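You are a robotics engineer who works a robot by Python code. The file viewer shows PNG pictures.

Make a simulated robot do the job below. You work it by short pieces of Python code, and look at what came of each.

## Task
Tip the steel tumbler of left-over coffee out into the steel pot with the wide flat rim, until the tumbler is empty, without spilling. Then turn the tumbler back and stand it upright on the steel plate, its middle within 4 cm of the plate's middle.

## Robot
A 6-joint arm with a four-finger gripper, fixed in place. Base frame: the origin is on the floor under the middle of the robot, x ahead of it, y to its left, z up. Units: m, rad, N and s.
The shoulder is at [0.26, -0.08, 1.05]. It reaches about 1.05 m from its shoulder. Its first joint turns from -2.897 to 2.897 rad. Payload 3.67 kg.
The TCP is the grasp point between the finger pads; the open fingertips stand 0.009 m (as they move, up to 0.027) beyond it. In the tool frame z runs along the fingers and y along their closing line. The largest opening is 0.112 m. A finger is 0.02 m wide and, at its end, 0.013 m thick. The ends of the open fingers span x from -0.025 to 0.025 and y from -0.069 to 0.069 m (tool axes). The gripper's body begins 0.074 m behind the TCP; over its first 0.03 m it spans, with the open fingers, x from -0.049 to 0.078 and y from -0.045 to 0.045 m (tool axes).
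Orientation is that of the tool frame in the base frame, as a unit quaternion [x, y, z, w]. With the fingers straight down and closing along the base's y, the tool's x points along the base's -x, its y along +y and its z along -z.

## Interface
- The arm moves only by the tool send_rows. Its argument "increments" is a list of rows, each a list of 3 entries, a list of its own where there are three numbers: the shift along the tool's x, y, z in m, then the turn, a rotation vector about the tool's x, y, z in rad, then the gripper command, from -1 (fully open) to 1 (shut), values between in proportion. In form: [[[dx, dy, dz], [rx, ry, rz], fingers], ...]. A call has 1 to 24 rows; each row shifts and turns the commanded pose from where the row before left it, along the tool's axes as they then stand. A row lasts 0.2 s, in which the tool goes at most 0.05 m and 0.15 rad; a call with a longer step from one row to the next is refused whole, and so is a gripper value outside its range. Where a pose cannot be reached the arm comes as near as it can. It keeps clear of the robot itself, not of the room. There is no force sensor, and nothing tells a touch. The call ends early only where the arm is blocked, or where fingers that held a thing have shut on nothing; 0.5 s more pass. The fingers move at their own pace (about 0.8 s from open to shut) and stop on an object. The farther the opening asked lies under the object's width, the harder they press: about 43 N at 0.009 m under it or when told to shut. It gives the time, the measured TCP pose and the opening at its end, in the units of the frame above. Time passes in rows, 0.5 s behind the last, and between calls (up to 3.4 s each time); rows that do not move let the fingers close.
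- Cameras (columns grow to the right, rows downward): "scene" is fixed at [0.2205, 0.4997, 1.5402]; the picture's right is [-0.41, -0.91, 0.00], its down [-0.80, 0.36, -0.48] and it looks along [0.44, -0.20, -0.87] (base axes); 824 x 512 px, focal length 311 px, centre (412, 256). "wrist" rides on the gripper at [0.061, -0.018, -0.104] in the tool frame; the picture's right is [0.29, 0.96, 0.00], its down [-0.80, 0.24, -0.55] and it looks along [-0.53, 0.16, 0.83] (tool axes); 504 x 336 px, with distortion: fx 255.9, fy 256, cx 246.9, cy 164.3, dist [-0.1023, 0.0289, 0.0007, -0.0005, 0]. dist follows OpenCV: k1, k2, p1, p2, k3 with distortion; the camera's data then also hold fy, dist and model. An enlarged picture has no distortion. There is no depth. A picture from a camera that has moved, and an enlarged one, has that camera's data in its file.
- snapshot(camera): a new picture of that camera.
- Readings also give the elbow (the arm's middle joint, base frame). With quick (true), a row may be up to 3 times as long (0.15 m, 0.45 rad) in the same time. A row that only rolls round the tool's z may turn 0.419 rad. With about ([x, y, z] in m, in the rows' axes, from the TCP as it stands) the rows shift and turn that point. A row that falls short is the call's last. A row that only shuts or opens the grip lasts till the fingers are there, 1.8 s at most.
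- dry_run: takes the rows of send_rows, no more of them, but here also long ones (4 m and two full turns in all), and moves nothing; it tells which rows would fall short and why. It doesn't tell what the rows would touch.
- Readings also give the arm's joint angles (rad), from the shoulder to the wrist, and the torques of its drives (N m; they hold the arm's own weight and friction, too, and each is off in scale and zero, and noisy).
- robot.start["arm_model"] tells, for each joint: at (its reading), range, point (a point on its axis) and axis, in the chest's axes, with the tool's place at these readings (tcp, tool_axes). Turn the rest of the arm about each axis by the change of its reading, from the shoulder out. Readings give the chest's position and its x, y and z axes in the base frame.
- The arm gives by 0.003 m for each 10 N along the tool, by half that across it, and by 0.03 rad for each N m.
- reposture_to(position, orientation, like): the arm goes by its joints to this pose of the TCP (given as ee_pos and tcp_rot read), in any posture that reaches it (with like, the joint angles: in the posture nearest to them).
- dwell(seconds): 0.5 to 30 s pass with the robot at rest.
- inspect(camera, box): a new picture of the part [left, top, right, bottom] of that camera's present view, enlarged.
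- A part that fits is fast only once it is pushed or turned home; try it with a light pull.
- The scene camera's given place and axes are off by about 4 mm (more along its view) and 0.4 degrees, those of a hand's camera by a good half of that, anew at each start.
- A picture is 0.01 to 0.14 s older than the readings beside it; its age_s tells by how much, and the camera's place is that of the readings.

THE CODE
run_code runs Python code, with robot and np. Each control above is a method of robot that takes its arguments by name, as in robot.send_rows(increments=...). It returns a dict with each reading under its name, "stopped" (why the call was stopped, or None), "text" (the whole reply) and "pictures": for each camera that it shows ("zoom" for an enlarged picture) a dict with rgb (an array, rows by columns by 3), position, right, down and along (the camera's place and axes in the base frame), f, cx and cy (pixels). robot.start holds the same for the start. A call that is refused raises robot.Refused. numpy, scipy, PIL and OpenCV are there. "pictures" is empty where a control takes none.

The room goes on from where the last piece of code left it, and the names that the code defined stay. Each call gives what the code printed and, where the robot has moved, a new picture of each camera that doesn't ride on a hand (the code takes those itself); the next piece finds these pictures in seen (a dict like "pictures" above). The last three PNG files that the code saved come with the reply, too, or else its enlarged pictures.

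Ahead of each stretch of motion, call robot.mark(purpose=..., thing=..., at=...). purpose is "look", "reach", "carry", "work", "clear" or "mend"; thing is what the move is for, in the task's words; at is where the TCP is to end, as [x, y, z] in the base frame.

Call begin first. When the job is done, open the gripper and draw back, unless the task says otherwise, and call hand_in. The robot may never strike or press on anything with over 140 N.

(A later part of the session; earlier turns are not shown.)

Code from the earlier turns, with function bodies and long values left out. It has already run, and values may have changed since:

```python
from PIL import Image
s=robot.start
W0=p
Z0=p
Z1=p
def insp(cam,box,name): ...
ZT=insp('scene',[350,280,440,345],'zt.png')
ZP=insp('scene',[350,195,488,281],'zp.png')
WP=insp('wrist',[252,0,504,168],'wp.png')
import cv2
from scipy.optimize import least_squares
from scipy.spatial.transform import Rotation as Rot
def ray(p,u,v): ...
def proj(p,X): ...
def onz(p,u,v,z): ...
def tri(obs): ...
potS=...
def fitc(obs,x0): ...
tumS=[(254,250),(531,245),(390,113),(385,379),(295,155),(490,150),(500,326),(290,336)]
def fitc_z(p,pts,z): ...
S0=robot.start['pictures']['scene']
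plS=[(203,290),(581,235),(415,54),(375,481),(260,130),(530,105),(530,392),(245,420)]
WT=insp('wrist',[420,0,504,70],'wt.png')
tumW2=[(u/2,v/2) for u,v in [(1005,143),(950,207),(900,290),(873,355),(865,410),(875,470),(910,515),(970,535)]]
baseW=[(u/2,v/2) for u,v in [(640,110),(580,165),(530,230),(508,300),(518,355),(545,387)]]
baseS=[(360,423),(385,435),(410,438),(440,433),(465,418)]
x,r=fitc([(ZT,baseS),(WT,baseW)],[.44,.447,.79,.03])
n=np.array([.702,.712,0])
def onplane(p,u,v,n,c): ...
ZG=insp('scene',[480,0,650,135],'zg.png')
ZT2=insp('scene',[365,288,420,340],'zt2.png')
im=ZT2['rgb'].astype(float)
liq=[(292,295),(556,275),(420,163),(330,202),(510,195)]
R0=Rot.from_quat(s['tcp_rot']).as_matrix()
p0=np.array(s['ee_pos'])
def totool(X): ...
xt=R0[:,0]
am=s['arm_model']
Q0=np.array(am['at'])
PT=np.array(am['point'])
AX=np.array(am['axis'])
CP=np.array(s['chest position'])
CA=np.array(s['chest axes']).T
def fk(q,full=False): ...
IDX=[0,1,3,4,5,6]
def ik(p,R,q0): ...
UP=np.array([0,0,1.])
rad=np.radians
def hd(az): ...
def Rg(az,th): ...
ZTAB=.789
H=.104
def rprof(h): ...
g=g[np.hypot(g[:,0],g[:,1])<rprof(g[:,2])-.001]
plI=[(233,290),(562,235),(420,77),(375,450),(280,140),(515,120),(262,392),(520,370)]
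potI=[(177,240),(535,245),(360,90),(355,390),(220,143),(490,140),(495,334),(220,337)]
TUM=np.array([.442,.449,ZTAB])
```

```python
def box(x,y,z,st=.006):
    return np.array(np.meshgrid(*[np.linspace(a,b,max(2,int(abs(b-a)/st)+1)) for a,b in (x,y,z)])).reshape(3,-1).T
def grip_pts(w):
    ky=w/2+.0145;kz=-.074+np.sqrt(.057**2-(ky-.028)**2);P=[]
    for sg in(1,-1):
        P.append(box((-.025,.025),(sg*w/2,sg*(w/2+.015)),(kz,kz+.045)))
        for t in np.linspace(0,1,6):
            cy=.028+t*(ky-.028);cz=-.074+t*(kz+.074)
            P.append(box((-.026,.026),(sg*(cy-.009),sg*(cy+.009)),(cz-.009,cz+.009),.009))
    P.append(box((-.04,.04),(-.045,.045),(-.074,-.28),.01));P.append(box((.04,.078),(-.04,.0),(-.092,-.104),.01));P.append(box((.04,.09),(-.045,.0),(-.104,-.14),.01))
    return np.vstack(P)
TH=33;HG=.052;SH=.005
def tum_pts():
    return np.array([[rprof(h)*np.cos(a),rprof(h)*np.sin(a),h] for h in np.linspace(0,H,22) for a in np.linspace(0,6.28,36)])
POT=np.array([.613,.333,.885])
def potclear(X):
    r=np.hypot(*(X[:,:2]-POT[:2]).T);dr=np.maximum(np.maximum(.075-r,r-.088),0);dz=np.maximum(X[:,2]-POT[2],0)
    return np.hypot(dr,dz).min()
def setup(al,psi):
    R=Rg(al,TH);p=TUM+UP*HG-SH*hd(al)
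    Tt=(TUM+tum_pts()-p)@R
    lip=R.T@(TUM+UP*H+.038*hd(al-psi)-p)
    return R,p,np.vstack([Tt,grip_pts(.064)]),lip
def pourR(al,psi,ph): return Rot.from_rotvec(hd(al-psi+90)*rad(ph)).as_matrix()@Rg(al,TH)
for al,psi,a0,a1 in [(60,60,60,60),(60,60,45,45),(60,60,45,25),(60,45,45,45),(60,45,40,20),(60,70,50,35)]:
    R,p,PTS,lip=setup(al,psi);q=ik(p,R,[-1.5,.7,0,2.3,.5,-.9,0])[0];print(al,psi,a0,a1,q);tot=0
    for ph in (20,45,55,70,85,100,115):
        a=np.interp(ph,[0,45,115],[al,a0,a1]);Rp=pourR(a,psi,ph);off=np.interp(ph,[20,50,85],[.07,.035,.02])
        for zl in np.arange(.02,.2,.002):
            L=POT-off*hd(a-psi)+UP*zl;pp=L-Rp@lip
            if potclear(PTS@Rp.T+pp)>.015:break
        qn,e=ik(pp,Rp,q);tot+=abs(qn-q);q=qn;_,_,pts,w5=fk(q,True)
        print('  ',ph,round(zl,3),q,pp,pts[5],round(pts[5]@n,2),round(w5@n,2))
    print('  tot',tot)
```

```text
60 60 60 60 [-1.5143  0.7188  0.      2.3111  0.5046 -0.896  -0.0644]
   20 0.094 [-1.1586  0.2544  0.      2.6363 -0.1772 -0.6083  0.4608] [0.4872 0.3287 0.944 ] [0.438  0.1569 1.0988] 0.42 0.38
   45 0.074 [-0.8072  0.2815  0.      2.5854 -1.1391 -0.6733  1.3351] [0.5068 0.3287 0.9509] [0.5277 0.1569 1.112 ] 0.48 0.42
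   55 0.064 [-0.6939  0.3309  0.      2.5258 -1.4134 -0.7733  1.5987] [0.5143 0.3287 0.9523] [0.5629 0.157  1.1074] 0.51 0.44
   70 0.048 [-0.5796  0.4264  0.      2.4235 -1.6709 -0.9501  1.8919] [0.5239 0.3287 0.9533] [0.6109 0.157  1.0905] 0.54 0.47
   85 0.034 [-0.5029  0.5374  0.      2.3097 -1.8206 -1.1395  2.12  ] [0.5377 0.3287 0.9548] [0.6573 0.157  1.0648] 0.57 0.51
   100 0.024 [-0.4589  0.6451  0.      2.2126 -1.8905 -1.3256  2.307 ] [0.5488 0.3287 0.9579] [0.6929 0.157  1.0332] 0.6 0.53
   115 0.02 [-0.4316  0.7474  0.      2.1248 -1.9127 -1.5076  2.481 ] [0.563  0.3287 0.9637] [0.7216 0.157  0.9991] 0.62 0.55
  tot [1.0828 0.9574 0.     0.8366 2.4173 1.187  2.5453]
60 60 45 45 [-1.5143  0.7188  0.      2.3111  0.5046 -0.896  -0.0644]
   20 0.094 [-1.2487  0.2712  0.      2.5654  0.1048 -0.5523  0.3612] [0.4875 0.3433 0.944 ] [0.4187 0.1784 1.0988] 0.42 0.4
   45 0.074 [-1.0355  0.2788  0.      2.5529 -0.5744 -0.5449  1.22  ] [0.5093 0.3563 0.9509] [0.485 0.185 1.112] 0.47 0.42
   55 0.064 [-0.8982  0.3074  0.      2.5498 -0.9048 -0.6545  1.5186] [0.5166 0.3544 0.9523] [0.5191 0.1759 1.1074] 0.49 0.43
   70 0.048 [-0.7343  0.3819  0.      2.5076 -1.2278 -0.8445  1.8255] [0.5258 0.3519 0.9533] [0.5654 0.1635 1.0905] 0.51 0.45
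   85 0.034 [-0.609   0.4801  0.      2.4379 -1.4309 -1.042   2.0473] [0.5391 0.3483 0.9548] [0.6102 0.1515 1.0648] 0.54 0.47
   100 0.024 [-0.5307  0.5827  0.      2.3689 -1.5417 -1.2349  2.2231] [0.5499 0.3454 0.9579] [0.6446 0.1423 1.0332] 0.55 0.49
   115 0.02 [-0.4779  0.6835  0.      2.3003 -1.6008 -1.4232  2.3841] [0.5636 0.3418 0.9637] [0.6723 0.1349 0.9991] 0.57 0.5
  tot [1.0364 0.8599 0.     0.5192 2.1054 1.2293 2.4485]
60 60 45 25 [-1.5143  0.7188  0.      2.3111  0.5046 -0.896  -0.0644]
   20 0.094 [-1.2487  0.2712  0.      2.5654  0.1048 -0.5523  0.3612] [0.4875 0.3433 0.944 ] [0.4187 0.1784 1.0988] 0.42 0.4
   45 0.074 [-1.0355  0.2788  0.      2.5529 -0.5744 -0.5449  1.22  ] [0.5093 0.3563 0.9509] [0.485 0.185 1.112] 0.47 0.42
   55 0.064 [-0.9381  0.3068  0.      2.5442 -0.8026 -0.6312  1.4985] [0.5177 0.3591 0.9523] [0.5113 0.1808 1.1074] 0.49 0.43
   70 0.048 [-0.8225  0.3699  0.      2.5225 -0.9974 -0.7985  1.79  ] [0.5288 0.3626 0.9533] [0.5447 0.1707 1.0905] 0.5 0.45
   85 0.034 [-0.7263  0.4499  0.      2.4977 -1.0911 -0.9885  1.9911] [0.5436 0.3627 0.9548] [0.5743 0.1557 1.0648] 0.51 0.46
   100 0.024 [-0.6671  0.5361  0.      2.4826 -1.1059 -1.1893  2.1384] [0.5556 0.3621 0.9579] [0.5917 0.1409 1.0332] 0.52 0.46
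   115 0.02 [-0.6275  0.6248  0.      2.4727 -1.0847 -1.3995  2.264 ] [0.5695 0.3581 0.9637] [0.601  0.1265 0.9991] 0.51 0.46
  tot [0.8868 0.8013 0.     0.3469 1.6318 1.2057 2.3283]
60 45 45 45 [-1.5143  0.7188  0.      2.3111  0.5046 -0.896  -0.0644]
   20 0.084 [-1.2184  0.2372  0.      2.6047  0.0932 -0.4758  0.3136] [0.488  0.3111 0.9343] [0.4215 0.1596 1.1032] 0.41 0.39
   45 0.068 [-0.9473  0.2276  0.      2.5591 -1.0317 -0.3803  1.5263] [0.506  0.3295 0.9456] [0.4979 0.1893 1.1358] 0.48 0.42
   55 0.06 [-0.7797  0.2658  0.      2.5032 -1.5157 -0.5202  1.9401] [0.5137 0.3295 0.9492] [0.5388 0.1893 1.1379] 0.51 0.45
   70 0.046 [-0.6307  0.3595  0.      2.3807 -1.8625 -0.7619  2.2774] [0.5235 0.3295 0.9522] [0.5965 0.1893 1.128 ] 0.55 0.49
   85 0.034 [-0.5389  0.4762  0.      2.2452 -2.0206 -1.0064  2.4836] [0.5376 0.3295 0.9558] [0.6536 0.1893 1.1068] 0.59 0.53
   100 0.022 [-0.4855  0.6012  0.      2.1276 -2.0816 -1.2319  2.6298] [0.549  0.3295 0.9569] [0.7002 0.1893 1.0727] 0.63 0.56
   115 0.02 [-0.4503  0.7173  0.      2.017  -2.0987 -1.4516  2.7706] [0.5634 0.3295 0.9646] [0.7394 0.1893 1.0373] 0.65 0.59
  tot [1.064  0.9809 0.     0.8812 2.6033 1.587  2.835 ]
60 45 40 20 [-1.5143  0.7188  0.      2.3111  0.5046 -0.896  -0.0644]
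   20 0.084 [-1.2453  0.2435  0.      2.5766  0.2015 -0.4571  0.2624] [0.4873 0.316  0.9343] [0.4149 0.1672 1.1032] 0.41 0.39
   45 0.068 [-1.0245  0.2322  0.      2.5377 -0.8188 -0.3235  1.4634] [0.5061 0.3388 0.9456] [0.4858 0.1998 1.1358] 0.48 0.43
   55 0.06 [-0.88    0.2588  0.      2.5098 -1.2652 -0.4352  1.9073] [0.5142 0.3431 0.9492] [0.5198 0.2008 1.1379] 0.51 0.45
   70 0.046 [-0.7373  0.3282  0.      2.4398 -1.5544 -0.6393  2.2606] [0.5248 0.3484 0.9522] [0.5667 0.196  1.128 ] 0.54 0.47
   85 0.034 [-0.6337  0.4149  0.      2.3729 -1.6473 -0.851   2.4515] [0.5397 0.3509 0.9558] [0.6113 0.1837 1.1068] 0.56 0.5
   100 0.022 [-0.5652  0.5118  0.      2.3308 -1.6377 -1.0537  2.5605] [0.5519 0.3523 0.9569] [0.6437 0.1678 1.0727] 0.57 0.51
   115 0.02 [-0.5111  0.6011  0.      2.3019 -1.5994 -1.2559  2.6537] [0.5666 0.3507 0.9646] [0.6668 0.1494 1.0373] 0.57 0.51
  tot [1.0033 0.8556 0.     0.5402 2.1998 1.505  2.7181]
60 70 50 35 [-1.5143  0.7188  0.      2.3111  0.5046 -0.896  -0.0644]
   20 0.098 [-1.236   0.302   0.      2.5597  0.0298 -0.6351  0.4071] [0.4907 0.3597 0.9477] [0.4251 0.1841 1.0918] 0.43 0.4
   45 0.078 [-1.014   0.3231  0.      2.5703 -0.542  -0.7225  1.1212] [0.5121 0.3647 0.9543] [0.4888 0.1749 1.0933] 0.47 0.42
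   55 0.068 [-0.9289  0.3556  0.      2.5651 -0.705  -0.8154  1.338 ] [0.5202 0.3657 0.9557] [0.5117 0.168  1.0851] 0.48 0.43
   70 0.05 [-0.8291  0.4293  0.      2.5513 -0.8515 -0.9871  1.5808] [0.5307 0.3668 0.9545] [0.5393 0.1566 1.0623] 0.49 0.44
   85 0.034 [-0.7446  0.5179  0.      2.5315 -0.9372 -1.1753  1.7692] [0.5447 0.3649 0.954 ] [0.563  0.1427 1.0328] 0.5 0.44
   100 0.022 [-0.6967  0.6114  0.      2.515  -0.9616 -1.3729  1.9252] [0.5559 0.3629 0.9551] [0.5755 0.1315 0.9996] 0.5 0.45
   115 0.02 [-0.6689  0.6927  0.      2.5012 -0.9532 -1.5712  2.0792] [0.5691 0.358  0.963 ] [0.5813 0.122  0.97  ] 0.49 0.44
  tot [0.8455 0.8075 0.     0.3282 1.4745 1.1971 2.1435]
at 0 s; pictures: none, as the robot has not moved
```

```python
for al,psi,a0,a1 in [(45,58,28,28),(45,55,25,25),(45,60,25,30)]:
    R,p,PTS,lip=setup(al,psi);q=ik(p,R,[-1.5,.7,0,2.3,.5,-.9,0])[0];print(al,psi,a0,a1,q);tot=0
    for ph in (20,45,55,62,70,85,100,115):
        a=np.interp(ph,[0,45,115],[al,a0,a1]);Rp=pourR(a,psi,ph);off=np.interp(ph,[20,50,85],[.07,.032,.02])
        for zl in np.arange(.02,.2,.002):
            L=POT-off*hd(a-psi)+UP*zl;pp=L-Rp@lip
            if potclear(PTS@Rp.T+pp)>.015:break
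        qn,e=ik(pp,Rp,q);tot+=abs(qn-q);q=qn;_,_,pts,w5=fk(q,True)
        print('  ',ph,round(zl,3),q,pp,pts[5],w5)
    print('  tot',tot)
AL=48
Rgr=Rg(AL,TH);pg=TUM+UP*HG-SH*hd(AL);ppre=pg-.085*Rgr[:,2]
qpre=ik(ppre,Rgr,[-1.5,.7,0,2.3,.5,-.9,0])[0];print(qpre,ppre)
GO=grip_pts(.112);TP=TUM+tum_pts()
from scipy.spatial import cKDTree
kt=cKDTree(TP)
for t in np.linspace(0,1,11):
    q=Q0+t*(qpre-Q0);p,R,pts,w5=fk(q,True);X=GO@R.T+p
    print(round(t,1),p,round((X@n).max(),3),round(potclear(X),3),round(kt.query(X)[0].min(),3),pts[5],w5)
```

```text
45 58 28 28 [-1.5782  0.7309  0.      2.1748  0.9303 -0.8404 -0.2254]
   20 0.094 [-1.3371  0.3216  0.      2.3408  0.8237 -0.4485 -0.0711] [0.4935 0.3733 0.944 ] [0.3832 0.235  1.1009] [0.3481 0.2896 1.1242]
   45 0.076 [-1.2048  0.3011  0.      2.3893  0.1225 -0.3466  0.9207] [0.5209 0.3813 0.953 ] [0.4513 0.2272 1.1183] [0.3902 0.2589 1.122 ]
   55 0.064 [-1.0943  0.3097  0.      2.4698 -0.3491 -0.479   1.3974] [0.5276 0.3774 0.9525] [0.4826 0.2092 1.1124] [0.4149 0.2195 1.104 ]
   62 0.056 [-1.014   0.3263  0.      2.4968 -0.5682 -0.5821  1.6105] [0.5304 0.3758 0.9525] [0.5021 0.198  1.1057] [0.4341 0.1989 1.0941]
   70 0.048 [-0.9225  0.3538  0.      2.5097 -0.7592 -0.7041  1.7906] [0.5347 0.3733 0.9534] [0.5243 0.1851 1.0962] [0.4568 0.1791 1.0831]
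   85 0.034 [-0.7676  0.4315  0.      2.5008 -1.0067 -0.9364  2.0222] [0.5456 0.367  0.955 ] [0.5647 0.1618 1.0709] [0.498  0.1489 1.0587]
   100 0.024 [-0.6562  0.5261  0.      2.4707 -1.1556 -1.1586  2.1871] [0.5553 0.3614 0.9581] [0.5969 0.1433 1.0392] [0.5304 0.1273 1.0301]
   115 0.02 [-0.5741  0.6257  0.      2.429  -1.253  -1.3694  2.3303] [0.5676 0.3543 0.9638] [0.6231 0.1282 1.0046] [0.5565 0.1109 0.9989]
  tot [1.004  0.7545 0.     0.4156 2.1833 1.5167 2.5558]
45 55 25 25 [-1.5782  0.7309  0.      2.1748  0.9303 -0.8404 -0.2254]
   20 0.09 [-1.3366  0.3252  0.      2.3308  0.8908 -0.4382 -0.1251] [0.4923 0.37   0.9401] [0.3802 0.2366 1.0999] [0.3491 0.2929 1.125 ]
   45 0.074 [-1.2141  0.3018  0.      2.3438  0.2646 -0.2696  0.8178] [0.5209 0.3815 0.9511] [0.4488 0.2355 1.1225] [0.392  0.2737 1.1312]
   55 0.064 [-1.1086  0.3     0.      2.4484 -0.3308 -0.4046  1.4237] [0.5275 0.3776 0.9527] [0.4812 0.2168 1.1196] [0.4135 0.2275 1.1111]
   62 0.056 [-1.0241  0.3139  0.      2.4816 -0.5845 -0.5134  1.6675] [0.5304 0.3759 0.9527] [0.5014 0.2051 1.1135] [0.4336 0.2046 1.1006]
   70 0.048 [-0.9279  0.3394  0.      2.4969 -0.7943 -0.6411  1.8618] [0.5348 0.3734 0.9536] [0.5246 0.1918 1.1045] [0.4578 0.1833 1.0897]
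   85 0.034 [-0.7667  0.4155  0.      2.4884 -1.0527 -0.8832  2.0978] [0.5457 0.3671 0.9552] [0.567  0.1673 1.0797] [0.5013 0.1516 1.0656]
   100 0.024 [-0.6508  0.5106  0.      2.4571 -1.203  -1.1133  2.2582] [0.5554 0.3615 0.9583] [0.6012 0.1476 1.0479] [0.5356 0.129  1.0368]
   115 0.02 [-0.5652  0.6121  0.      2.4135 -1.3001 -1.331   2.3946] [0.5678 0.3544 0.964 ] [0.6293 0.1314 1.0127] [0.5636 0.1117 1.005 ]
  tot [1.0129 0.743  0.     0.4055 2.2304 1.6322 2.62  ]
45 60 25 30 [-1.5782  0.7309  0.      2.1748  0.9303 -0.8404 -0.2254]
   20 0.094 [-1.3407  0.3367  0.      2.3171  0.8642 -0.4619 -0.0886] [0.4962 0.38   0.944 ] [0.3817 0.2429 1.0988] [0.3487 0.2983 1.1234]
   45 0.076 [-1.2249  0.3211  0.      2.3454  0.3048 -0.3557  0.8028] [0.5255 0.389  0.9529] [0.4442 0.2363 1.114 ] [0.3885 0.276  1.1235]
   55 0.066 [-1.1287  0.32    0.      2.4466 -0.1949 -0.4846  1.3161] [0.5311 0.3836 0.9543] [0.4746 0.2143 1.1094] [0.4081 0.2322 1.1045]
   62 0.058 [-1.0504  0.3339  0.      2.486  -0.4303 -0.5932  1.5428] [0.5335 0.381  0.9543] [0.4938 0.201  1.1023] [0.4258 0.2086 1.0932]
   70 0.048 [-0.9576  0.3643  0.      2.5098 -0.6334 -0.7253  1.726 ] [0.5371 0.3775 0.9533] [0.5159 0.1862 1.0905] [0.4478 0.1861 1.0797]
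   85 0.034 [-0.7931  0.4401  0.      2.5127 -0.9132 -0.9647  1.9652] [0.5469 0.3694 0.9548] [0.5569 0.1604 1.0648] [0.4891 0.1519 1.0545]
   100 0.024 [-0.6708  0.5353  0.      2.4844 -1.0954 -1.1887  2.1368] [0.5558 0.3624 0.9579] [0.5905 0.141  1.0332] [0.5232 0.128  1.0257]
   115 0.02 [-0.5803  0.6358  0.      2.4383 -1.2233 -1.3969  2.2887] [0.5675 0.3543 0.9637] [0.619  0.1263 0.9991] [0.552  0.1106 0.9947]
  tot [0.9979 0.7267 0.     0.4123 2.1535 1.526  2.5142]
[-1.6932  0.5632  0.      2.3629  0.9838 -0.8636 -0.214 ] [0.391  0.3923 0.8873]
0.0 [0.5971 0.0699 1.1858] 0.544 0.31 0.41 [0.5967 0.0698 1.4222] [0.5573 0.1264 1.4222]
0.1 [0.5984 0.1506 1.1405] 0.592 0.257 0.333 [0.5922 0.1178 1.3746] [0.5489 0.1712 1.381 ]
0.2 [0.586  0.2255 1.0991] 0.629 0.204 0.261 [0.5766 0.1626 1.3268] [0.5311 0.2131 1.3389]
0.3 [0.564  0.2908 1.0609] 0.653 0.143 0.198 [0.5512 0.2021 1.2796] [0.5047 0.2502 1.2965]
0.4 [0.5363 0.3441 1.0252] 0.666 0.098 0.145 [0.5176 0.2344 1.2337] [0.4712 0.2811 1.2542]
0.5 [0.5063 0.384  0.9916] 0.668 0.061 0.105 [0.4779 0.2584 1.1898] [0.432  0.3047 1.2125]
0.6 [0.4767 0.41   0.9602] 0.661 0.04 0.064 [0.4341 0.2734 1.1484] [0.3889 0.3199 1.1719]
0.7 [0.4495 0.4224 0.9322] 0.646 0.038 0.036 [0.3883 0.2791 1.11  ] [0.3437 0.3265 1.1328]
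0.8 [0.4261 0.4222 0.9092] 0.625 0.046 0.026 [0.3426 0.2757 1.0749] [0.2983 0.3245 1.0956]
0.9 [0.4068 0.4113 0.8935] 0.603 0.058 0.027 [0.2987 0.264  1.0435] [0.2544 0.3141 1.0607]
1.0 [0.391  0.3923 0.8873] 0.578 0.072 0.042 [0.2582 0.2449 1.0159] [0.2135 0.2961 1.0282]
at 0 s; pictures: none, as the robot has not moved
```

```python
ppre=pg-.11*Rgr[:,2]+UP*.005
qpre=ik(ppre,Rgr,qpre)[0];print(qpre,ppre)
cl=min(kt.query(GO@fk(Q0+t*(qpre-Q0))[1].T+fk(Q0+t*(qpre-Q0))[0])[0].min() for t in np.linspace(0,1,21));print(cl)
assert cl>.035
robot.mark(purpose='reach',thing='steel tumbler',at=pg.tolist())
r=robot.reposture_to(position=ppre.tolist(),orientation=Rot.from_matrix(Rgr).as_quat().tolist(),like=qpre.tolist())
print(r['text']);last=r
W1=robot.snapshot(camera='wrist')['pictures']['wrist']
Image.fromarray(W1['rgb']).resize((1512,1008),Image.BICUBIC).save('w1.png')
```

```text
[-1.7321  0.4944  0.      2.4015  1.048  -0.8552 -0.2541] [0.3769 0.3767 0.9059]
0.032420936257204186
Traceback (most recent call last):
  File "code10", line 5, in <module>
    assert cl>.035
           ^^^^^^^
AssertionError
at 0 s; pictures: none, as the robot has not moved
```

```python
robot.mark(purpose='reach',thing='steel tumbler',at=pg.tolist())
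r=robot.reposture_to(position=ppre.tolist(),orientation=Rot.from_matrix(Rgr).as_quat().tolist(),like=qpre.tolist())
print(r['text']);last=r
W1=robot.snapshot(camera='wrist')['pictures']['wrist']
Image.fromarray(W1['rgb']).resize((1512,1008),Image.BICUBIC).save('w1.png')
```

```text
clock: 3.8
ee_pos: [0.378, 0.3755, 0.906]
tcp_rot: [-0.356, 0.805, 0.195, 0.433]
width: 0.1118
joint angles: [-1.733, 0.485, 0.0, 2.407, 1.052, -0.85, -0.255]
joint torques: [-0.15, -21.7, -0.25, -4.76, -0.47, -1.51, -0.1]
elbow: [0.2221, 0.1498, 1.4042]
chest position: [0.2616, 0.0014, 1.0497]
chest axes: [[1.0, 0.0, -0.001], [0.0, 1.0, -0.0007], [0.001, 0.0007, 1.0]]
at 4 s; pictures: scene, w1.png
```

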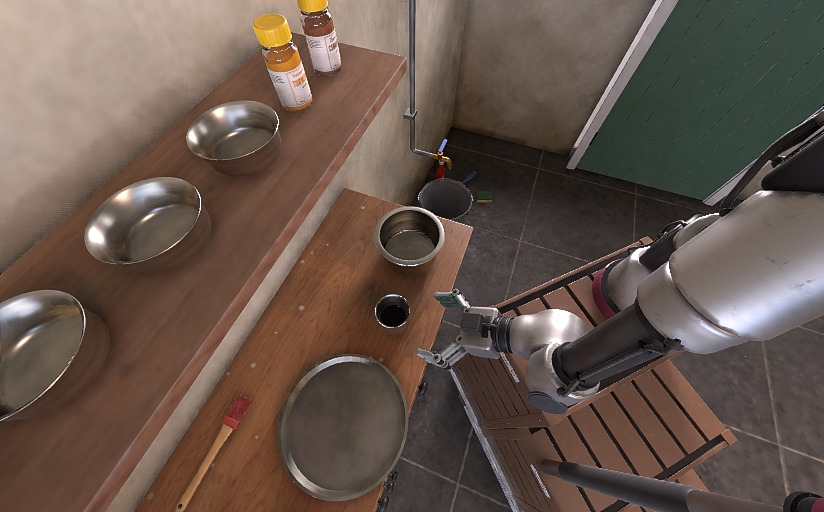

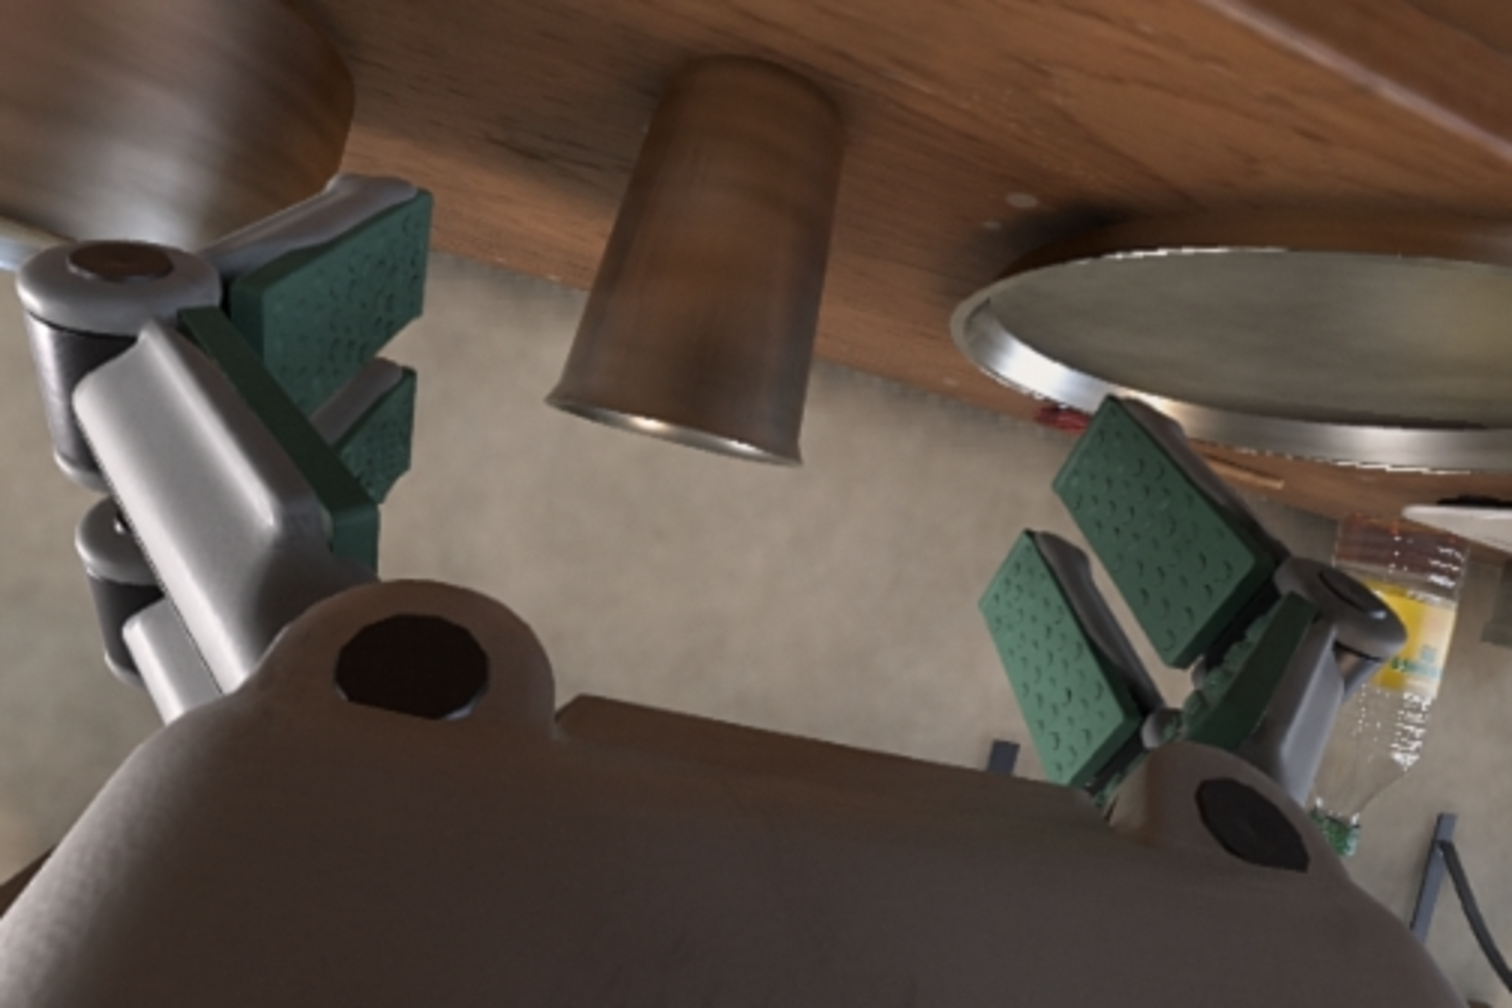

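```python
def f3(u,v): return ((u+.5)/3-.5,(v+.5)/3-.5)
def circ(c,r,N=360):
    a=np.linspace(0,2*np.pi,N);return np.array(c)+r*np.stack([np.cos(a),np.sin(a),0*a],1)
def raydist(p,uv,X):
    d=ray(p,*uv);return np.linalg.norm(np.cross(X-p['position'],d),axis=1).min()
def silh(p,uv,c):
    d=ray(p,*uv);o=p['position'];t=((c[:2]-o[:2])@d[:2])/(d[:2]@d[:2]);X=o+t*d
    return np.cross(np.r_[d[:2]/np.linalg.norm(d[:2]),0],np.r_[X[:2]-c[:2],0])[2],X[2]
for uv in [(546,401),(802,463),(566,370),(799,430),(607,260),(820,290),(645,150),(838,170),(664,90),(843,122)]:
    print(uv,np.round(silh(W1,f3(*uv),TUM),4))
baseW1=[f3(*a) for a in [(680,68),(715,55),(760,58),(800,75),(830,100)]]
for z in (.785,.789,.793):print(z,fitc_z(W1,baseW1,z)[0],[np.hypot(*(onz(W1,*uv,z)-TUM)[:2]).round(4) for uv in baseW1])
plW=[f3(*a) for a in [(951,325),(985,287),(1060,263),(1200,248),(1350,252),(1500,265),(1000,380),(1250,452),(1450,470)]]
def res(x):
    C=circ(x[:3],x[3],2000);return [raydist(W1,uv,C) for uv in plW]+[raydist(Z1,uv,C) for uv in plS]
o=least_squares(res,[.293,.624,.81,.135]);print('plate',o.x,o.fun)
print('dot',tri([(Z1,501,72),(W1,*f3(1021,200))]))
im=cv2.resize(W1['rgb'],None,fx=3,fy=3,interpolation=cv2.INTER_CUBIC)
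for X in (circ(TUM,.027,60),circ(TUM+UP*H,.038,60),circ(o.x[:3],o.x[3],100),circ(POT,.088,100),circ([*POT[:2],.795],.072,100)):
    for u,v in proj(W1,X): 
        if abs(u)<2000: cv2.circle(im,(int(u*3+1),int(v*3+1)),2,(0,255,255),-1)
Image.fromarray(im).save('ov.png')
ZG2=insp('scene',[360,270,520,385],'zg2.png')
```

```text
(546, 401) [-0.0427  0.8974]
(802, 463) [0.0311 0.8968]
(566, 370) [-0.0395  0.8877]
(799, 430) [0.0281 0.8878]
(607, 260) [-0.0362  0.8551]
(820, 290) [0.0246 0.8471]
(645, 150) [-0.0338  0.8215]
(838, 170) [0.0215 0.8109]
(664, 90) [-0.033   0.8027]
(843, 122) [0.0197 0.7961]
0.785 [0.4621 0.4635 0.027 ] [np.float64(0.035), np.float64(0.0217), np.float64(0.0092), np.float64(0.0041), np.float64(0.0171)]
0.789 [0.4573 0.4575 0.0262] [np.float64(0.0319), np.float64(0.0218), np.float64(0.0133), np.float64(0.0085), np.float64(0.0146)]
0.793 [0.4525 0.4516 0.0253] [np.float64(0.0304), np.float64(0.024), np.float64(0.019), np.float64(0.0149), np.float64(0.0153)]
plate [0.2935 0.6216 0.8178 0.1338] [0.0037 0.0024 0.0012 0.0003 0.0009 0.0012 0.0018 0.001  0.0007 0.0012
 0.0001 0.0031 0.0014 0.0021 0.0015 0.0003 0.0007]
dot (array([0.3799, 0.5086, 0.7962]), [np.float64(0.003874743897396969), np.float64(0.0038747438973969427)])
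zg2.png (512, 824, 3) 1384.0 287.3 -62.3 [0.2205 0.4997 1.5402] [ 0.443  -0.197  -0.8746]
at 4 s; pictures: ov.png, zg2.png
```

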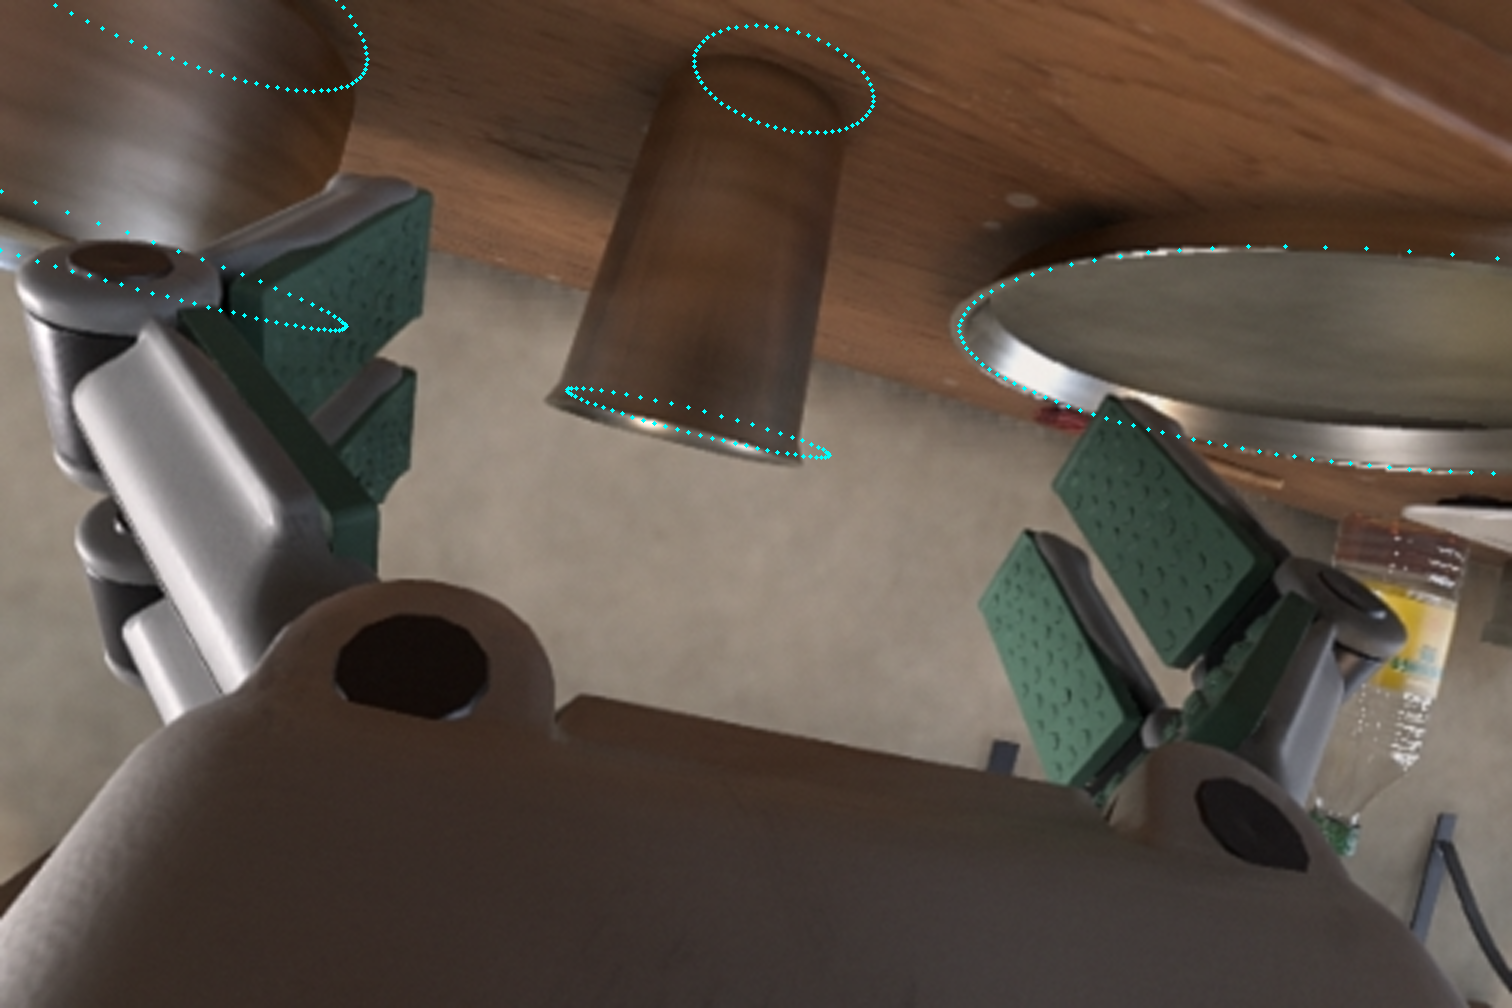

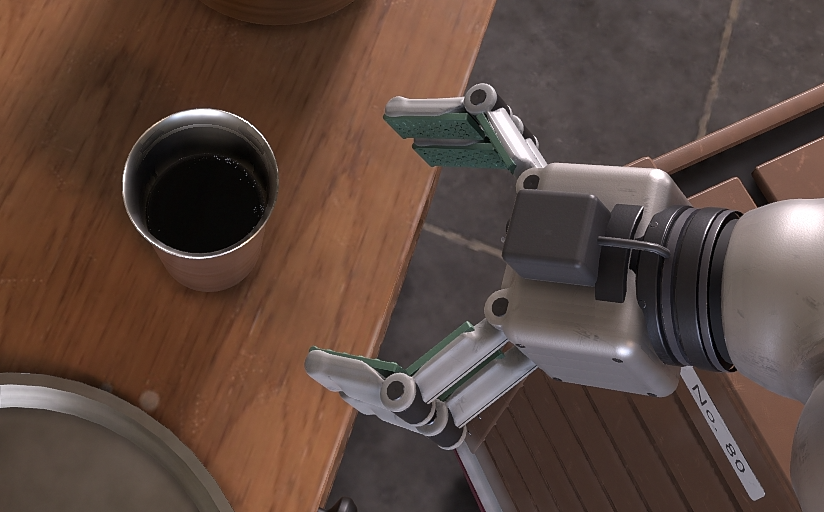

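```python
R1=Rot.from_quat(last['tcp_rot']).as_matrix();p1=np.array(last['ee_pos'])
def adjS(p,e):
    q=dict(p);Rm=Rot.from_rotvec(e[3:]).as_matrix();q['position']=p['position']+e[:3]
    for k in('right','down','along'):q[k]=Rm@p[k]
    return q
def adjW(p,e):
    B=np.stack([p['right'],p['down'],p['along']],1);return adjS(p,np.r_[B@e[:3],B@e[3:]])
def f2(u,v): return ((u+.5)/2-.5,(v+.5)/2-.5)
def cdist(p,uv,c,r):
    d=ray(p,*uv);C=circ(c,r,720)-p['position'];Pp=C-np.outer(C@d,d);i=np.argmin((Pp**2).sum(1));t=Pp[(i+1)%719]-Pp[(i-1)%719]
    return np.cross(t/np.linalg.norm(t),Pp[i])@d
potW3=[f3(*a) for a in [(490,715),(890,358),(1106,550),(600,492),(720,402),(1035,405),(1035,738),(930,838),(525,835)]]
def pres(p,uv,X):
    d=ray(p,*uv);return np.cross(X-p['position'],d)
dots=[[(ZP,(735,194)),(WP,f3(124,406))],[(Z0,(65,377)),(WP,f3(1426,722))],[(Z0,(68,230)),(WP,f3(1108,969))],[(Z0,(147.5,174.5)),(WP,f3(917,972))],[(ZT,(803,151)),(WT,f2(25,56))],[(Z1,(501,72)),(W1,f3(1021,200))]]
def BA(x):
    eS,eW=x[:6],x[6:12];zt=x[12];tx,ty,tz,tr,tb=x[13:18];po=x[18:22];pl=x[22:26];kn=x[26:29];ro=x[29:32];D=x[32:].reshape(-1,2)
    A=lambda p: adjS(p,eS) if p['position'][2]>1.5 else adjW(p,eW)
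    r=list(eS/np.r_[[.004]*3,[.007]*3])+list(eW/np.r_[[.0023]*3,[.004]*3])
    for p,pts,c,rr,sg in [(ZT,tumS,(tx,ty,tz),tr,.0005),(WT,tumW2,(tx,ty,tz),tr,.002),(ZT,baseS,(tx,ty,zt+.001),tb,.001),(WT,baseW,(tx,ty,zt+.001),tb,.002),(W1,baseW1,(tx,ty,zt+.001),tb,.001),(ZP,potS,po[:3],po[3],.001),(WP,potW3,po[:3],po[3],.002),(Z1,plS,pl[:3],pl[3],.001),(W1,plW,pl[:3],pl[3],.0015)]:
        a=A(p);r+=[cdist(a,uv,c,rr)/sg for uv in pts]
    a=A(W1)
    for uv,sg in [((546,401),-1),((802,463),1)]:
        l,z=silh(a,f3(*uv),np.array([tx,ty,0]));r+=[(l-sg*tr)/.0005,(z-tz)/.0007]
    for d,ob in zip(D,dots):
        for p,uv in ob: r+=list(pres(A(p),uv,np.r_[d,zt])/.0015)
    tip=np.array([.025,.056,.009])
    for p,Rr,pp,uv,P,sg in [(ZG,R0,p0,(523,311),kn*[1,-1,1],.001),(ZG,R0,p0,(265,389),kn,.001),(ZG,R0,p0,(490,246),ro*[1,-1,1],.001),(ZG,R0,p0,(379,279),ro,.001),(ZG,R0,p0,(449,414),tip*[1,-1,1],.0015),
        (W1,R1,p1,f3(120,260),kn*[1,-1,1],.0005),(W1,R1,p1,f3(1348,592),kn,.0005),(W1,R1,p1,f3(411,665),ro*[1,-1,1],.0005),(W1,R1,p1,f3(1252,823),ro,.0005),(W1,R1,p1,f3(431,191),tip*[1,-1,1],.001),(W1,R1,p1,f3(1109,395),tip,.001),
        (ZG2,R1,p1,(479,97),kn*[-1,-1,1],.001),(ZG2,R1,p1,(396,391),kn*[-1,1,1],.001),(ZG2,R1,p1,(531,182),ro*[-1,-1,1],.001),(ZG2,R1,p1,(499,307),ro*[-1,1,1],.001),(ZG2,R1,p1,(384,115),tip*[-1,-1,1],.0015),(ZG2,R1,p1,(310,347),tip*[-1,1,1],.0015)]:
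        r+=list(pres(A(p),uv,pp+Rr@P)/sg)
    return np.array(r)
x0=np.r_[np.zeros(12),.79,.445,.447,.895,.038,.027,.613,.333,.885,.088,.293,.622,.815,.134,.026,.07,-.036,.028,.028,-.074,np.array([onz(ob[0][0],*ob[0][1],.79)[:2] for ob in dots]).ravel()]
o=least_squares(BA,x0,x_scale=.001,diff_step=None);x=o.x;sd=np.sqrt(np.diag(np.linalg.inv(o.jac.T@o.jac)))
print(o.cost,len(o.fun),abs(o.fun).max())
for nm,sl in dict(eS=slice(0,6),eW=slice(6,12),zt=slice(12,13),tum=slice(13,18),pot=slice(18,22),plate=slice(22,26),kn=slice(26,29),ro=slice(29,32)).items():print(nm,x[sl],sd[sl])
XB=x.copy()
```

```text
13.662962255811674 173 1.2670900076778568
eS [ 0.0045 -0.0018  0.0003 -0.0043 -0.0058 -0.0013] [0.0019 0.0019 0.0017 0.0031 0.0029 0.0024]
eW [-0.0027  0.0008 -0.002  -0.0021  0.0005 -0.0007] [0.0004 0.0005 0.0009 0.0023 0.0022 0.0019]
zt [0.7997] [0.0009]
tum [0.4481 0.4432 0.899  0.0376 0.027 ] [0.0005 0.0006 0.0006 0.0002 0.0005]
pot [0.6168 0.3286 0.892  0.0878] [0.001  0.0008 0.0013 0.0004]
plate [0.3002 0.6165 0.8206 0.1324] [0.0009 0.0012 0.0008 0.0005]
kn [ 0.0257  0.0692 -0.0392] [0.0007 0.0005 0.0009]
ro [ 0.0256  0.0284 -0.0768] [0.0008 0.0004 0.0009]
at 4 s; pictures: none, as the robot has not moved
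```

```python
eS,eW=XB[:6],XB[6:12]
ZTAB=.7995;H=.0995;TUM=np.array([.448,.4433,ZTAB]);POT=np.array([.6168,.3286,.892]);PL=np.array([.300,.6165,ZTAB+.002])
def rprof(h): return np.interp(h,[0,.09,.0995],[.027,.0345,.0378])
for z in (.845,.855,.865): print(z,fitc_z(adjS(ZT2,eS),liq,z)[0])
def pose(r): return np.array(r['ee_pos']),Rot.from_quat(r['tcp_rot']).as_matrix()
def mkrows(start,poses,g):
    p,R=start;rows=[]
    for i,(pn,Rn) in enumerate(poses):
        rows.append([(R.T@(pn-p)).tolist(),Rot.from_matrix(R.T@Rn).as_rotvec().tolist(),float(g[i] if np.ndim(g) else g)]);p,R=pn,Rn
    return rows
def sm(t): return t*t*(3-2*t)
cmd=(ppre,Rgr)
HG=.05
pg=TUM+UP*HG-SH*hd(AL)
poses=[(ppre+(pg-ppre)*sm(t),Rgr) for t in np.linspace(0,1,8)[1:]]
rows=mkrows(cmd,poses,[-1,-1,-1,-1,-.9,-.8,-.7])
d=robot.dry_run(increments=rows);print(d['text'])
robot.mark(purpose='reach',thing='steel tumbler',at=pg.tolist())
r=robot.send_rows(increments=rows);print(r['text'],pg);last=r;cmd=poses[-1]
W2=robot.snapshot(camera='wrist')['pictures']['wrist']
def overlay(p,Xs,name,k=3):
    im=cv2.resize(p['rgb'],None,fx=k,fy=k,interpolation=cv2.INTER_CUBIC);a=adjS(p,eS) if p['position'][2]>1.5 else adjW(p,eW)
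    for X in Xs:
        for u,v in proj(a,X): 
            if abs(u)<2000 and abs(v)<2000: cv2.circle(im,(int(u*k+k//2),int(v*k+k//2)),1+(k>1),(0,255,255),-1)
    Image.fromarray(im).save(name)
overlay(W2,[circ(TUM,.027,60),circ(TUM+UP*H,.0378,60),circ(TUM+UP*.05,rprof(.05),60)],'w2.png',2)
ZG3=insp('scene',[345,265,485,365],'zg3.png')
```

```text
0.845 [0.4512 0.4422 0.031 ]
0.855 [0.448  0.443  0.0305]
0.865 [0.4447 0.4438 0.0301]
every row is in reach
clock: 5.6
ee_pos: [0.446, 0.4415, 0.8479]
tcp_rot: [-0.358, 0.804, 0.193, 0.434]
width: 0.095
joint angles: [-1.555, 0.696, 0.0, 2.227, 0.84, -0.834, -0.195]
joint torques: [-0.27, -27.0, -0.32, -4.6, -0.47, -1.7, -0.07]
elbow: [0.2634, 0.2226, 1.352]
joints allow a turn about the tool's z of: [3.142, -2.793]
chest position: [0.2617, 0.0017, 1.0496]
chest axes: [[1.0, 0.0, -0.0011], [0.0, 1.0, -0.0011], [0.0011, 0.0011, 1.0]] [0.4447 0.4396 0.8495]
zg3.png (512, 824, 3) 1591.6 396.6 -46.1 [0.2205 0.4997 1.5402] [ 0.443  -0.197  -0.8746]
at 6 s; pictures: scene, w2.png, zg3.png
```

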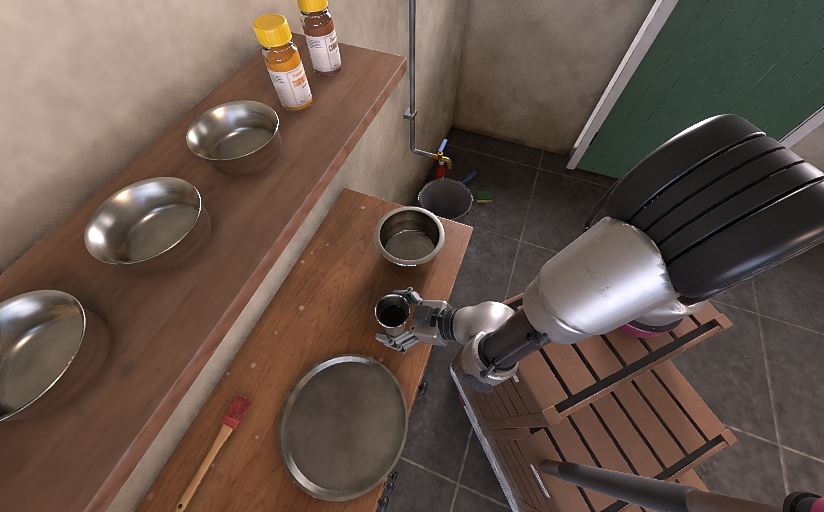

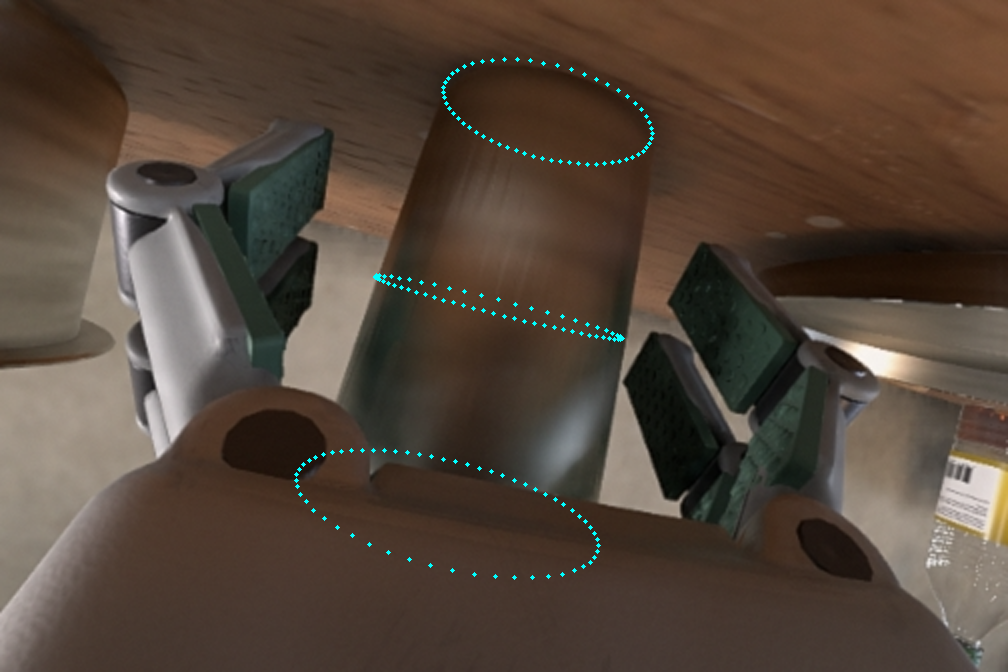

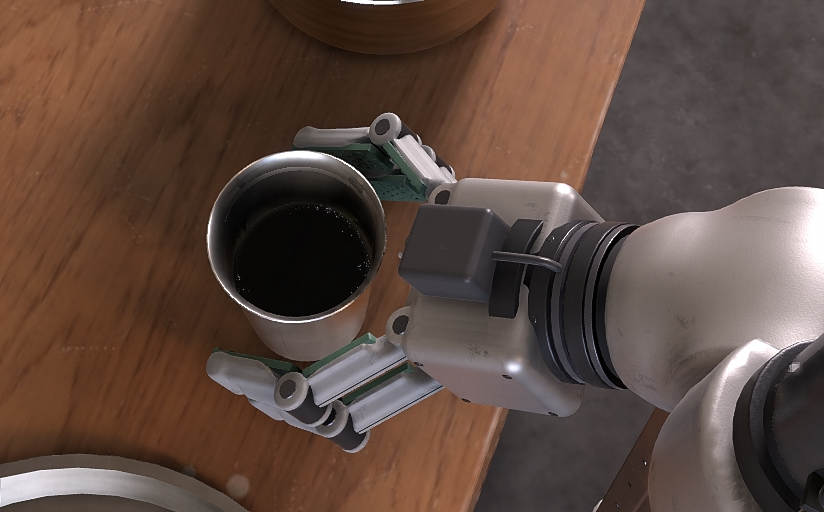

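```python
z3=[0,0,0]
r=robot.send_rows(increments=[[z3,z3,-.25],[z3,z3,1]]);print(r['text']);last=r;GRASP=r
W3=robot.snapshot(camera='wrist')['pictures']['wrist']
overlay(W3,[circ(TUM,.027,60),circ(TUM+UP*H,.0378,60),circ(TUM+UP*.05,rprof(.05),60),circ(POT,.088,200)],'w3.png',2)
ZG4=insp('scene',[345,265,485,365],'zg4.png')
overlay(ZG4,[circ(TUM+UP*H,.0378,40)],'zg4.png',1)
```

```text
clock: 7.7
ee_pos: [0.4457, 0.4389, 0.8493]
tcp_rot: [-0.357, 0.804, 0.193, 0.435]
width: 0.0649
joint angles: [-1.557, 0.696, 0.0, 2.229, 0.84, -0.838, -0.194]
joint torques: [-0.31, -27.18, -0.25, -4.99, -0.44, -1.76, -0.06]
elbow: [0.2652, 0.2237, 1.3491]
joints allow a turn about the tool's z of: [3.142, -2.793]
chest position: [0.2618, 0.0017, 1.0496]
chest axes: [[1.0, 0.0, -0.0011], [0.0, 1.0, -0.0011], [0.0011, 0.0011, 1.0]]
zg4.png (512, 824, 3) 1591.6 396.6 -46.1 [0.2205 0.4997 1.5402] [ 0.443  -0.197  -0.8746]
at 8 s; pictures: scene, w3.png, zg4.png
```

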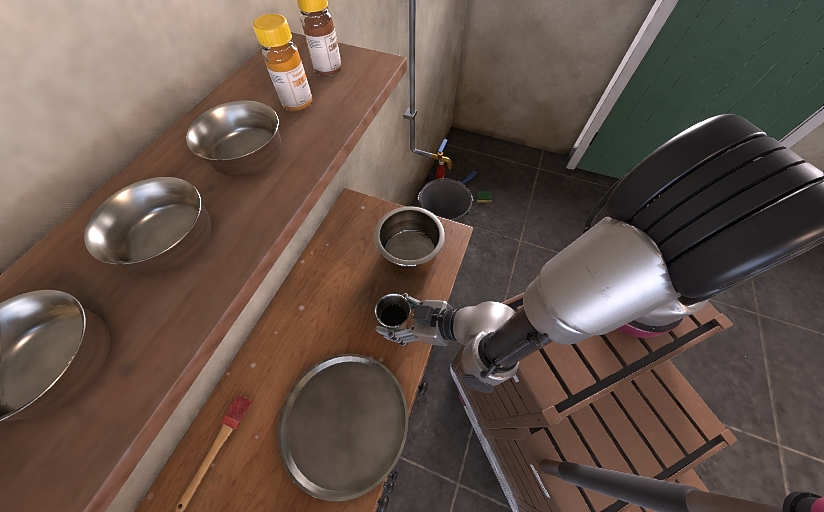

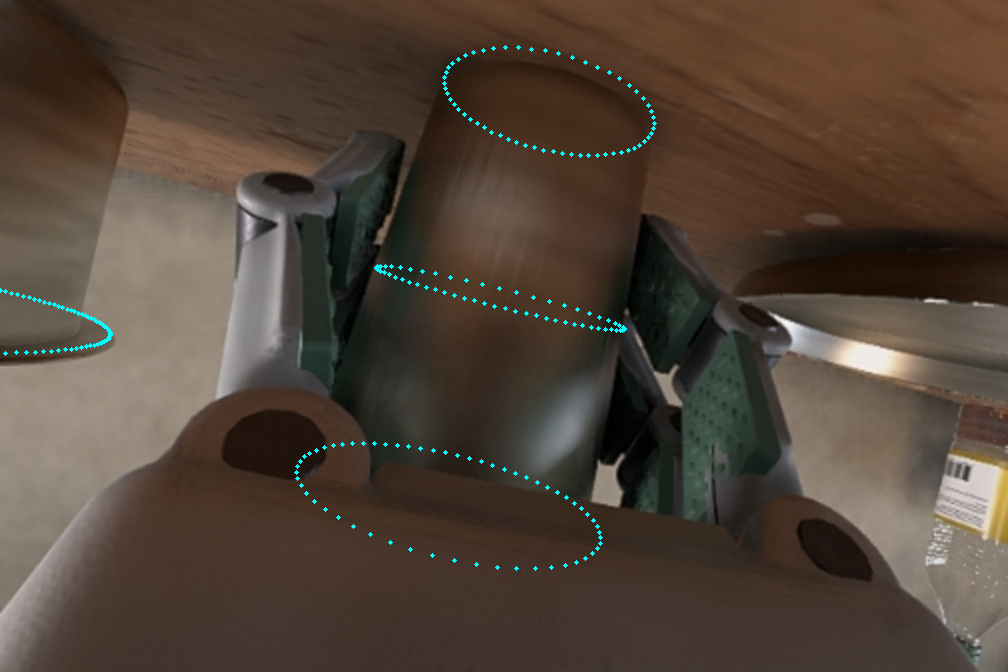

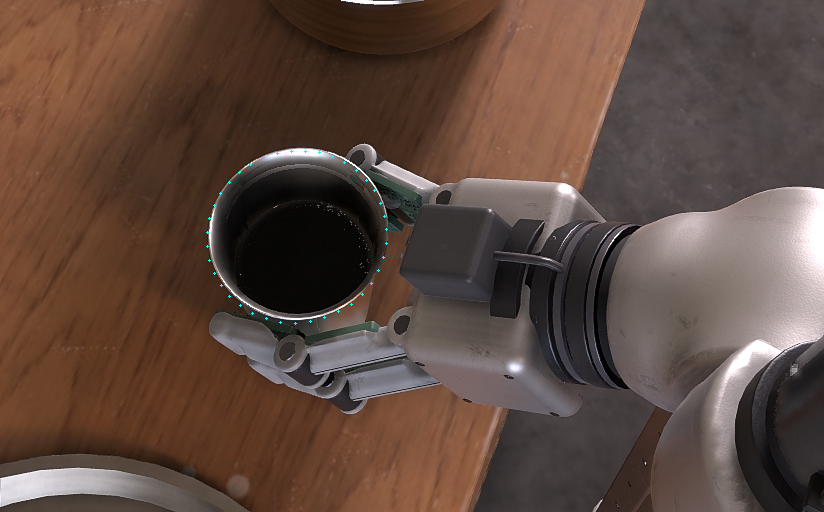

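```python
from scipy.interpolate import PchipInterpolator as PC
PSI=60
TUMg=TUM+np.array([.0007,-.0007,0])
Tt=(TUMg+tum_pts()-pg)@Rgr
PTS=np.vstack([Tt,grip_pts(.065),box((-.065,-.03),(-.025,.025),(-.085,-.135),.01)])
lip=Rgr.T@(TUMg+UP*H+.0378*hd(AL-PSI)-pg)
AP=31;DAZ=AP-PSI
offs=PC([40,52,70,90,120],[.040,.027,.022,.018,.015]);hts=PC([40,52,62,70,85,100,120],[.080,.068,.058,.050,.036,.027,.024])
def pourpose(ph):
    R=pourR(AP,PSI,ph);L=POT-offs(ph)*hd(DAZ)+UP*hts(ph);return L-R@lip,R
p40,R40=pourpose(40)
def liftpose(t):
    u=sm(t)
    zf=sm(min(1,t/.8));xf=sm(np.clip((t-.15)/.85,0,1));rf=sm(np.clip((t-.15)/.85,0,1))
    p=pg+(p40-pg)*np.array([xf,xf,zf]);return p,pourR(AL+(AP-AL)*rf,PSI,40*rf)
lift=[liftpose(t) for t in np.linspace(0,1,17)[1:]]
q=np.array(last['joint angles'])
for p,R in lift+[pourpose(ph) for ph in (46,52,58,64,70,78,85,92,100,108,115)]:
    q,e=ik(p,R,q);X=PTS@R.T+p;print(p,q,round(potclear(X),3),round(X[:,2].min(),3))
rows=mkrows(cmd,lift,1);print(max(np.linalg.norm(r[1]) for r in rows))
print(robot.dry_run(increments=mkrows(cmd,lift+[pourpose(ph) for ph in (50,60,70,80,90,100,115)],1))['text'])
```

```text
[0.4447 0.4396 0.8514] [-1.5551  0.6964  0.      2.225   0.8362 -0.8372 -0.1946] 0.061 0.801
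[0.4447 0.4396 0.8568] [-1.554   0.6815  0.      2.2266  0.844  -0.8282 -0.2077] 0.061 0.807
[0.4451 0.4392 0.8649] [-1.5506  0.6578  0.      2.2294  0.8548 -0.8117 -0.2247] 0.06 0.815
[0.4477 0.4371 0.8752] [-1.5385  0.6226  0.      2.2355  0.8627 -0.7786 -0.2308] 0.057 0.824
[0.4523 0.4334 0.8871] [-1.5179  0.5785  0.      2.2432  0.8677 -0.7304 -0.2263] 0.053 0.835
[0.4585 0.4285 0.8998] [-1.4898  0.529   0.      2.2511  0.8698 -0.6703 -0.212 ] 0.048 0.847
[0.4659 0.4225 0.9128] [-1.4556  0.4777  0.      2.2581  0.8675 -0.602  -0.1874] 0.04 0.858
[0.4742 0.4159 0.9254] [-1.4168  0.4279  0.      2.2643  0.8577 -0.5298 -0.1496] 0.033 0.869
[0.4829 0.4089 0.937 ] [-1.3761  0.3826  0.      2.2704  0.8345 -0.4589 -0.0932] 0.028 0.88
[0.4916 0.4018 0.9469] [-1.3364  0.3444  0.      2.2785  0.7887 -0.3956 -0.0095] 0.025 0.889
[0.5001 0.395  0.9545] [-1.3012  0.315   0.      2.2916  0.709  -0.3472  0.112 ] 0.024 0.896
[0.5079 0.3888 0.9593] [-1.2722  0.2957  0.      2.3124  0.5904 -0.321   0.2738] 0.022 0.901
[0.5146 0.3834 0.9605] [-1.2484  0.2871  0.      2.3397  0.4492 -0.32    0.4541] 0.019 0.902
[0.5199 0.3791 0.9605] [-1.2277  0.2836  0.      2.3646  0.3277 -0.3307  0.6046] 0.016 0.902
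[0.5234 0.3764 0.9605] [-1.2125  0.2817  0.      2.381   0.2488 -0.3409  0.7006] 0.015 0.903
[0.5246 0.3754 0.9605] [-1.2068  0.2811  0.      2.3868  0.2211 -0.3452  0.7342] 0.015 0.903
[0.5308 0.372  0.9612] [-1.1424  0.2796  0.      2.4446 -0.1112 -0.4069  1.0766] 0.014 0.905
[0.5351 0.3696 0.9619] [-1.0694  0.2847  0.      2.4824 -0.3695 -0.483   1.3324] 0.015 0.906
[0.5375 0.3682 0.9626] [-0.9995  0.2966  0.      2.5042 -0.5642 -0.5657  1.5237] 0.016 0.906
[0.5399 0.3669 0.9633] [-0.9319  0.315   0.      2.5151 -0.7171 -0.653   1.6726] 0.018 0.908
[0.5427 0.3653 0.9637] [-0.8675  0.3396  0.      2.5181 -0.8396 -0.7431  1.7917] 0.018 0.91
[0.5475 0.3627 0.964 ] [-0.7878  0.3811  0.      2.5128 -0.9691 -0.8647  1.9185] 0.018 0.909
[0.5523 0.36   0.9647] [-0.7252  0.4223  0.      2.5017 -1.0594 -0.9695  2.0109] 0.018 0.907
[0.5574 0.3572 0.9658] [-0.6699  0.4667  0.      2.4865 -1.133  -1.072   2.0922] 0.019 0.907
[0.564  0.3536 0.9681] [-0.6153  0.5184  0.      2.4653 -1.2016 -1.1856  2.178 ] 0.022 0.909
[0.5711 0.3496 0.9716] [-0.5696  0.5697  0.      2.4417 -1.2554 -1.2957  2.2596] 0.026 0.914
[0.5776 0.346  0.9744] [-0.5372  0.6164  0.      2.4201 -1.2903 -1.3903  2.3267] 0.03 0.916
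0.08334861092202292
every row is in reach
at 8 s; pictures: scene
```

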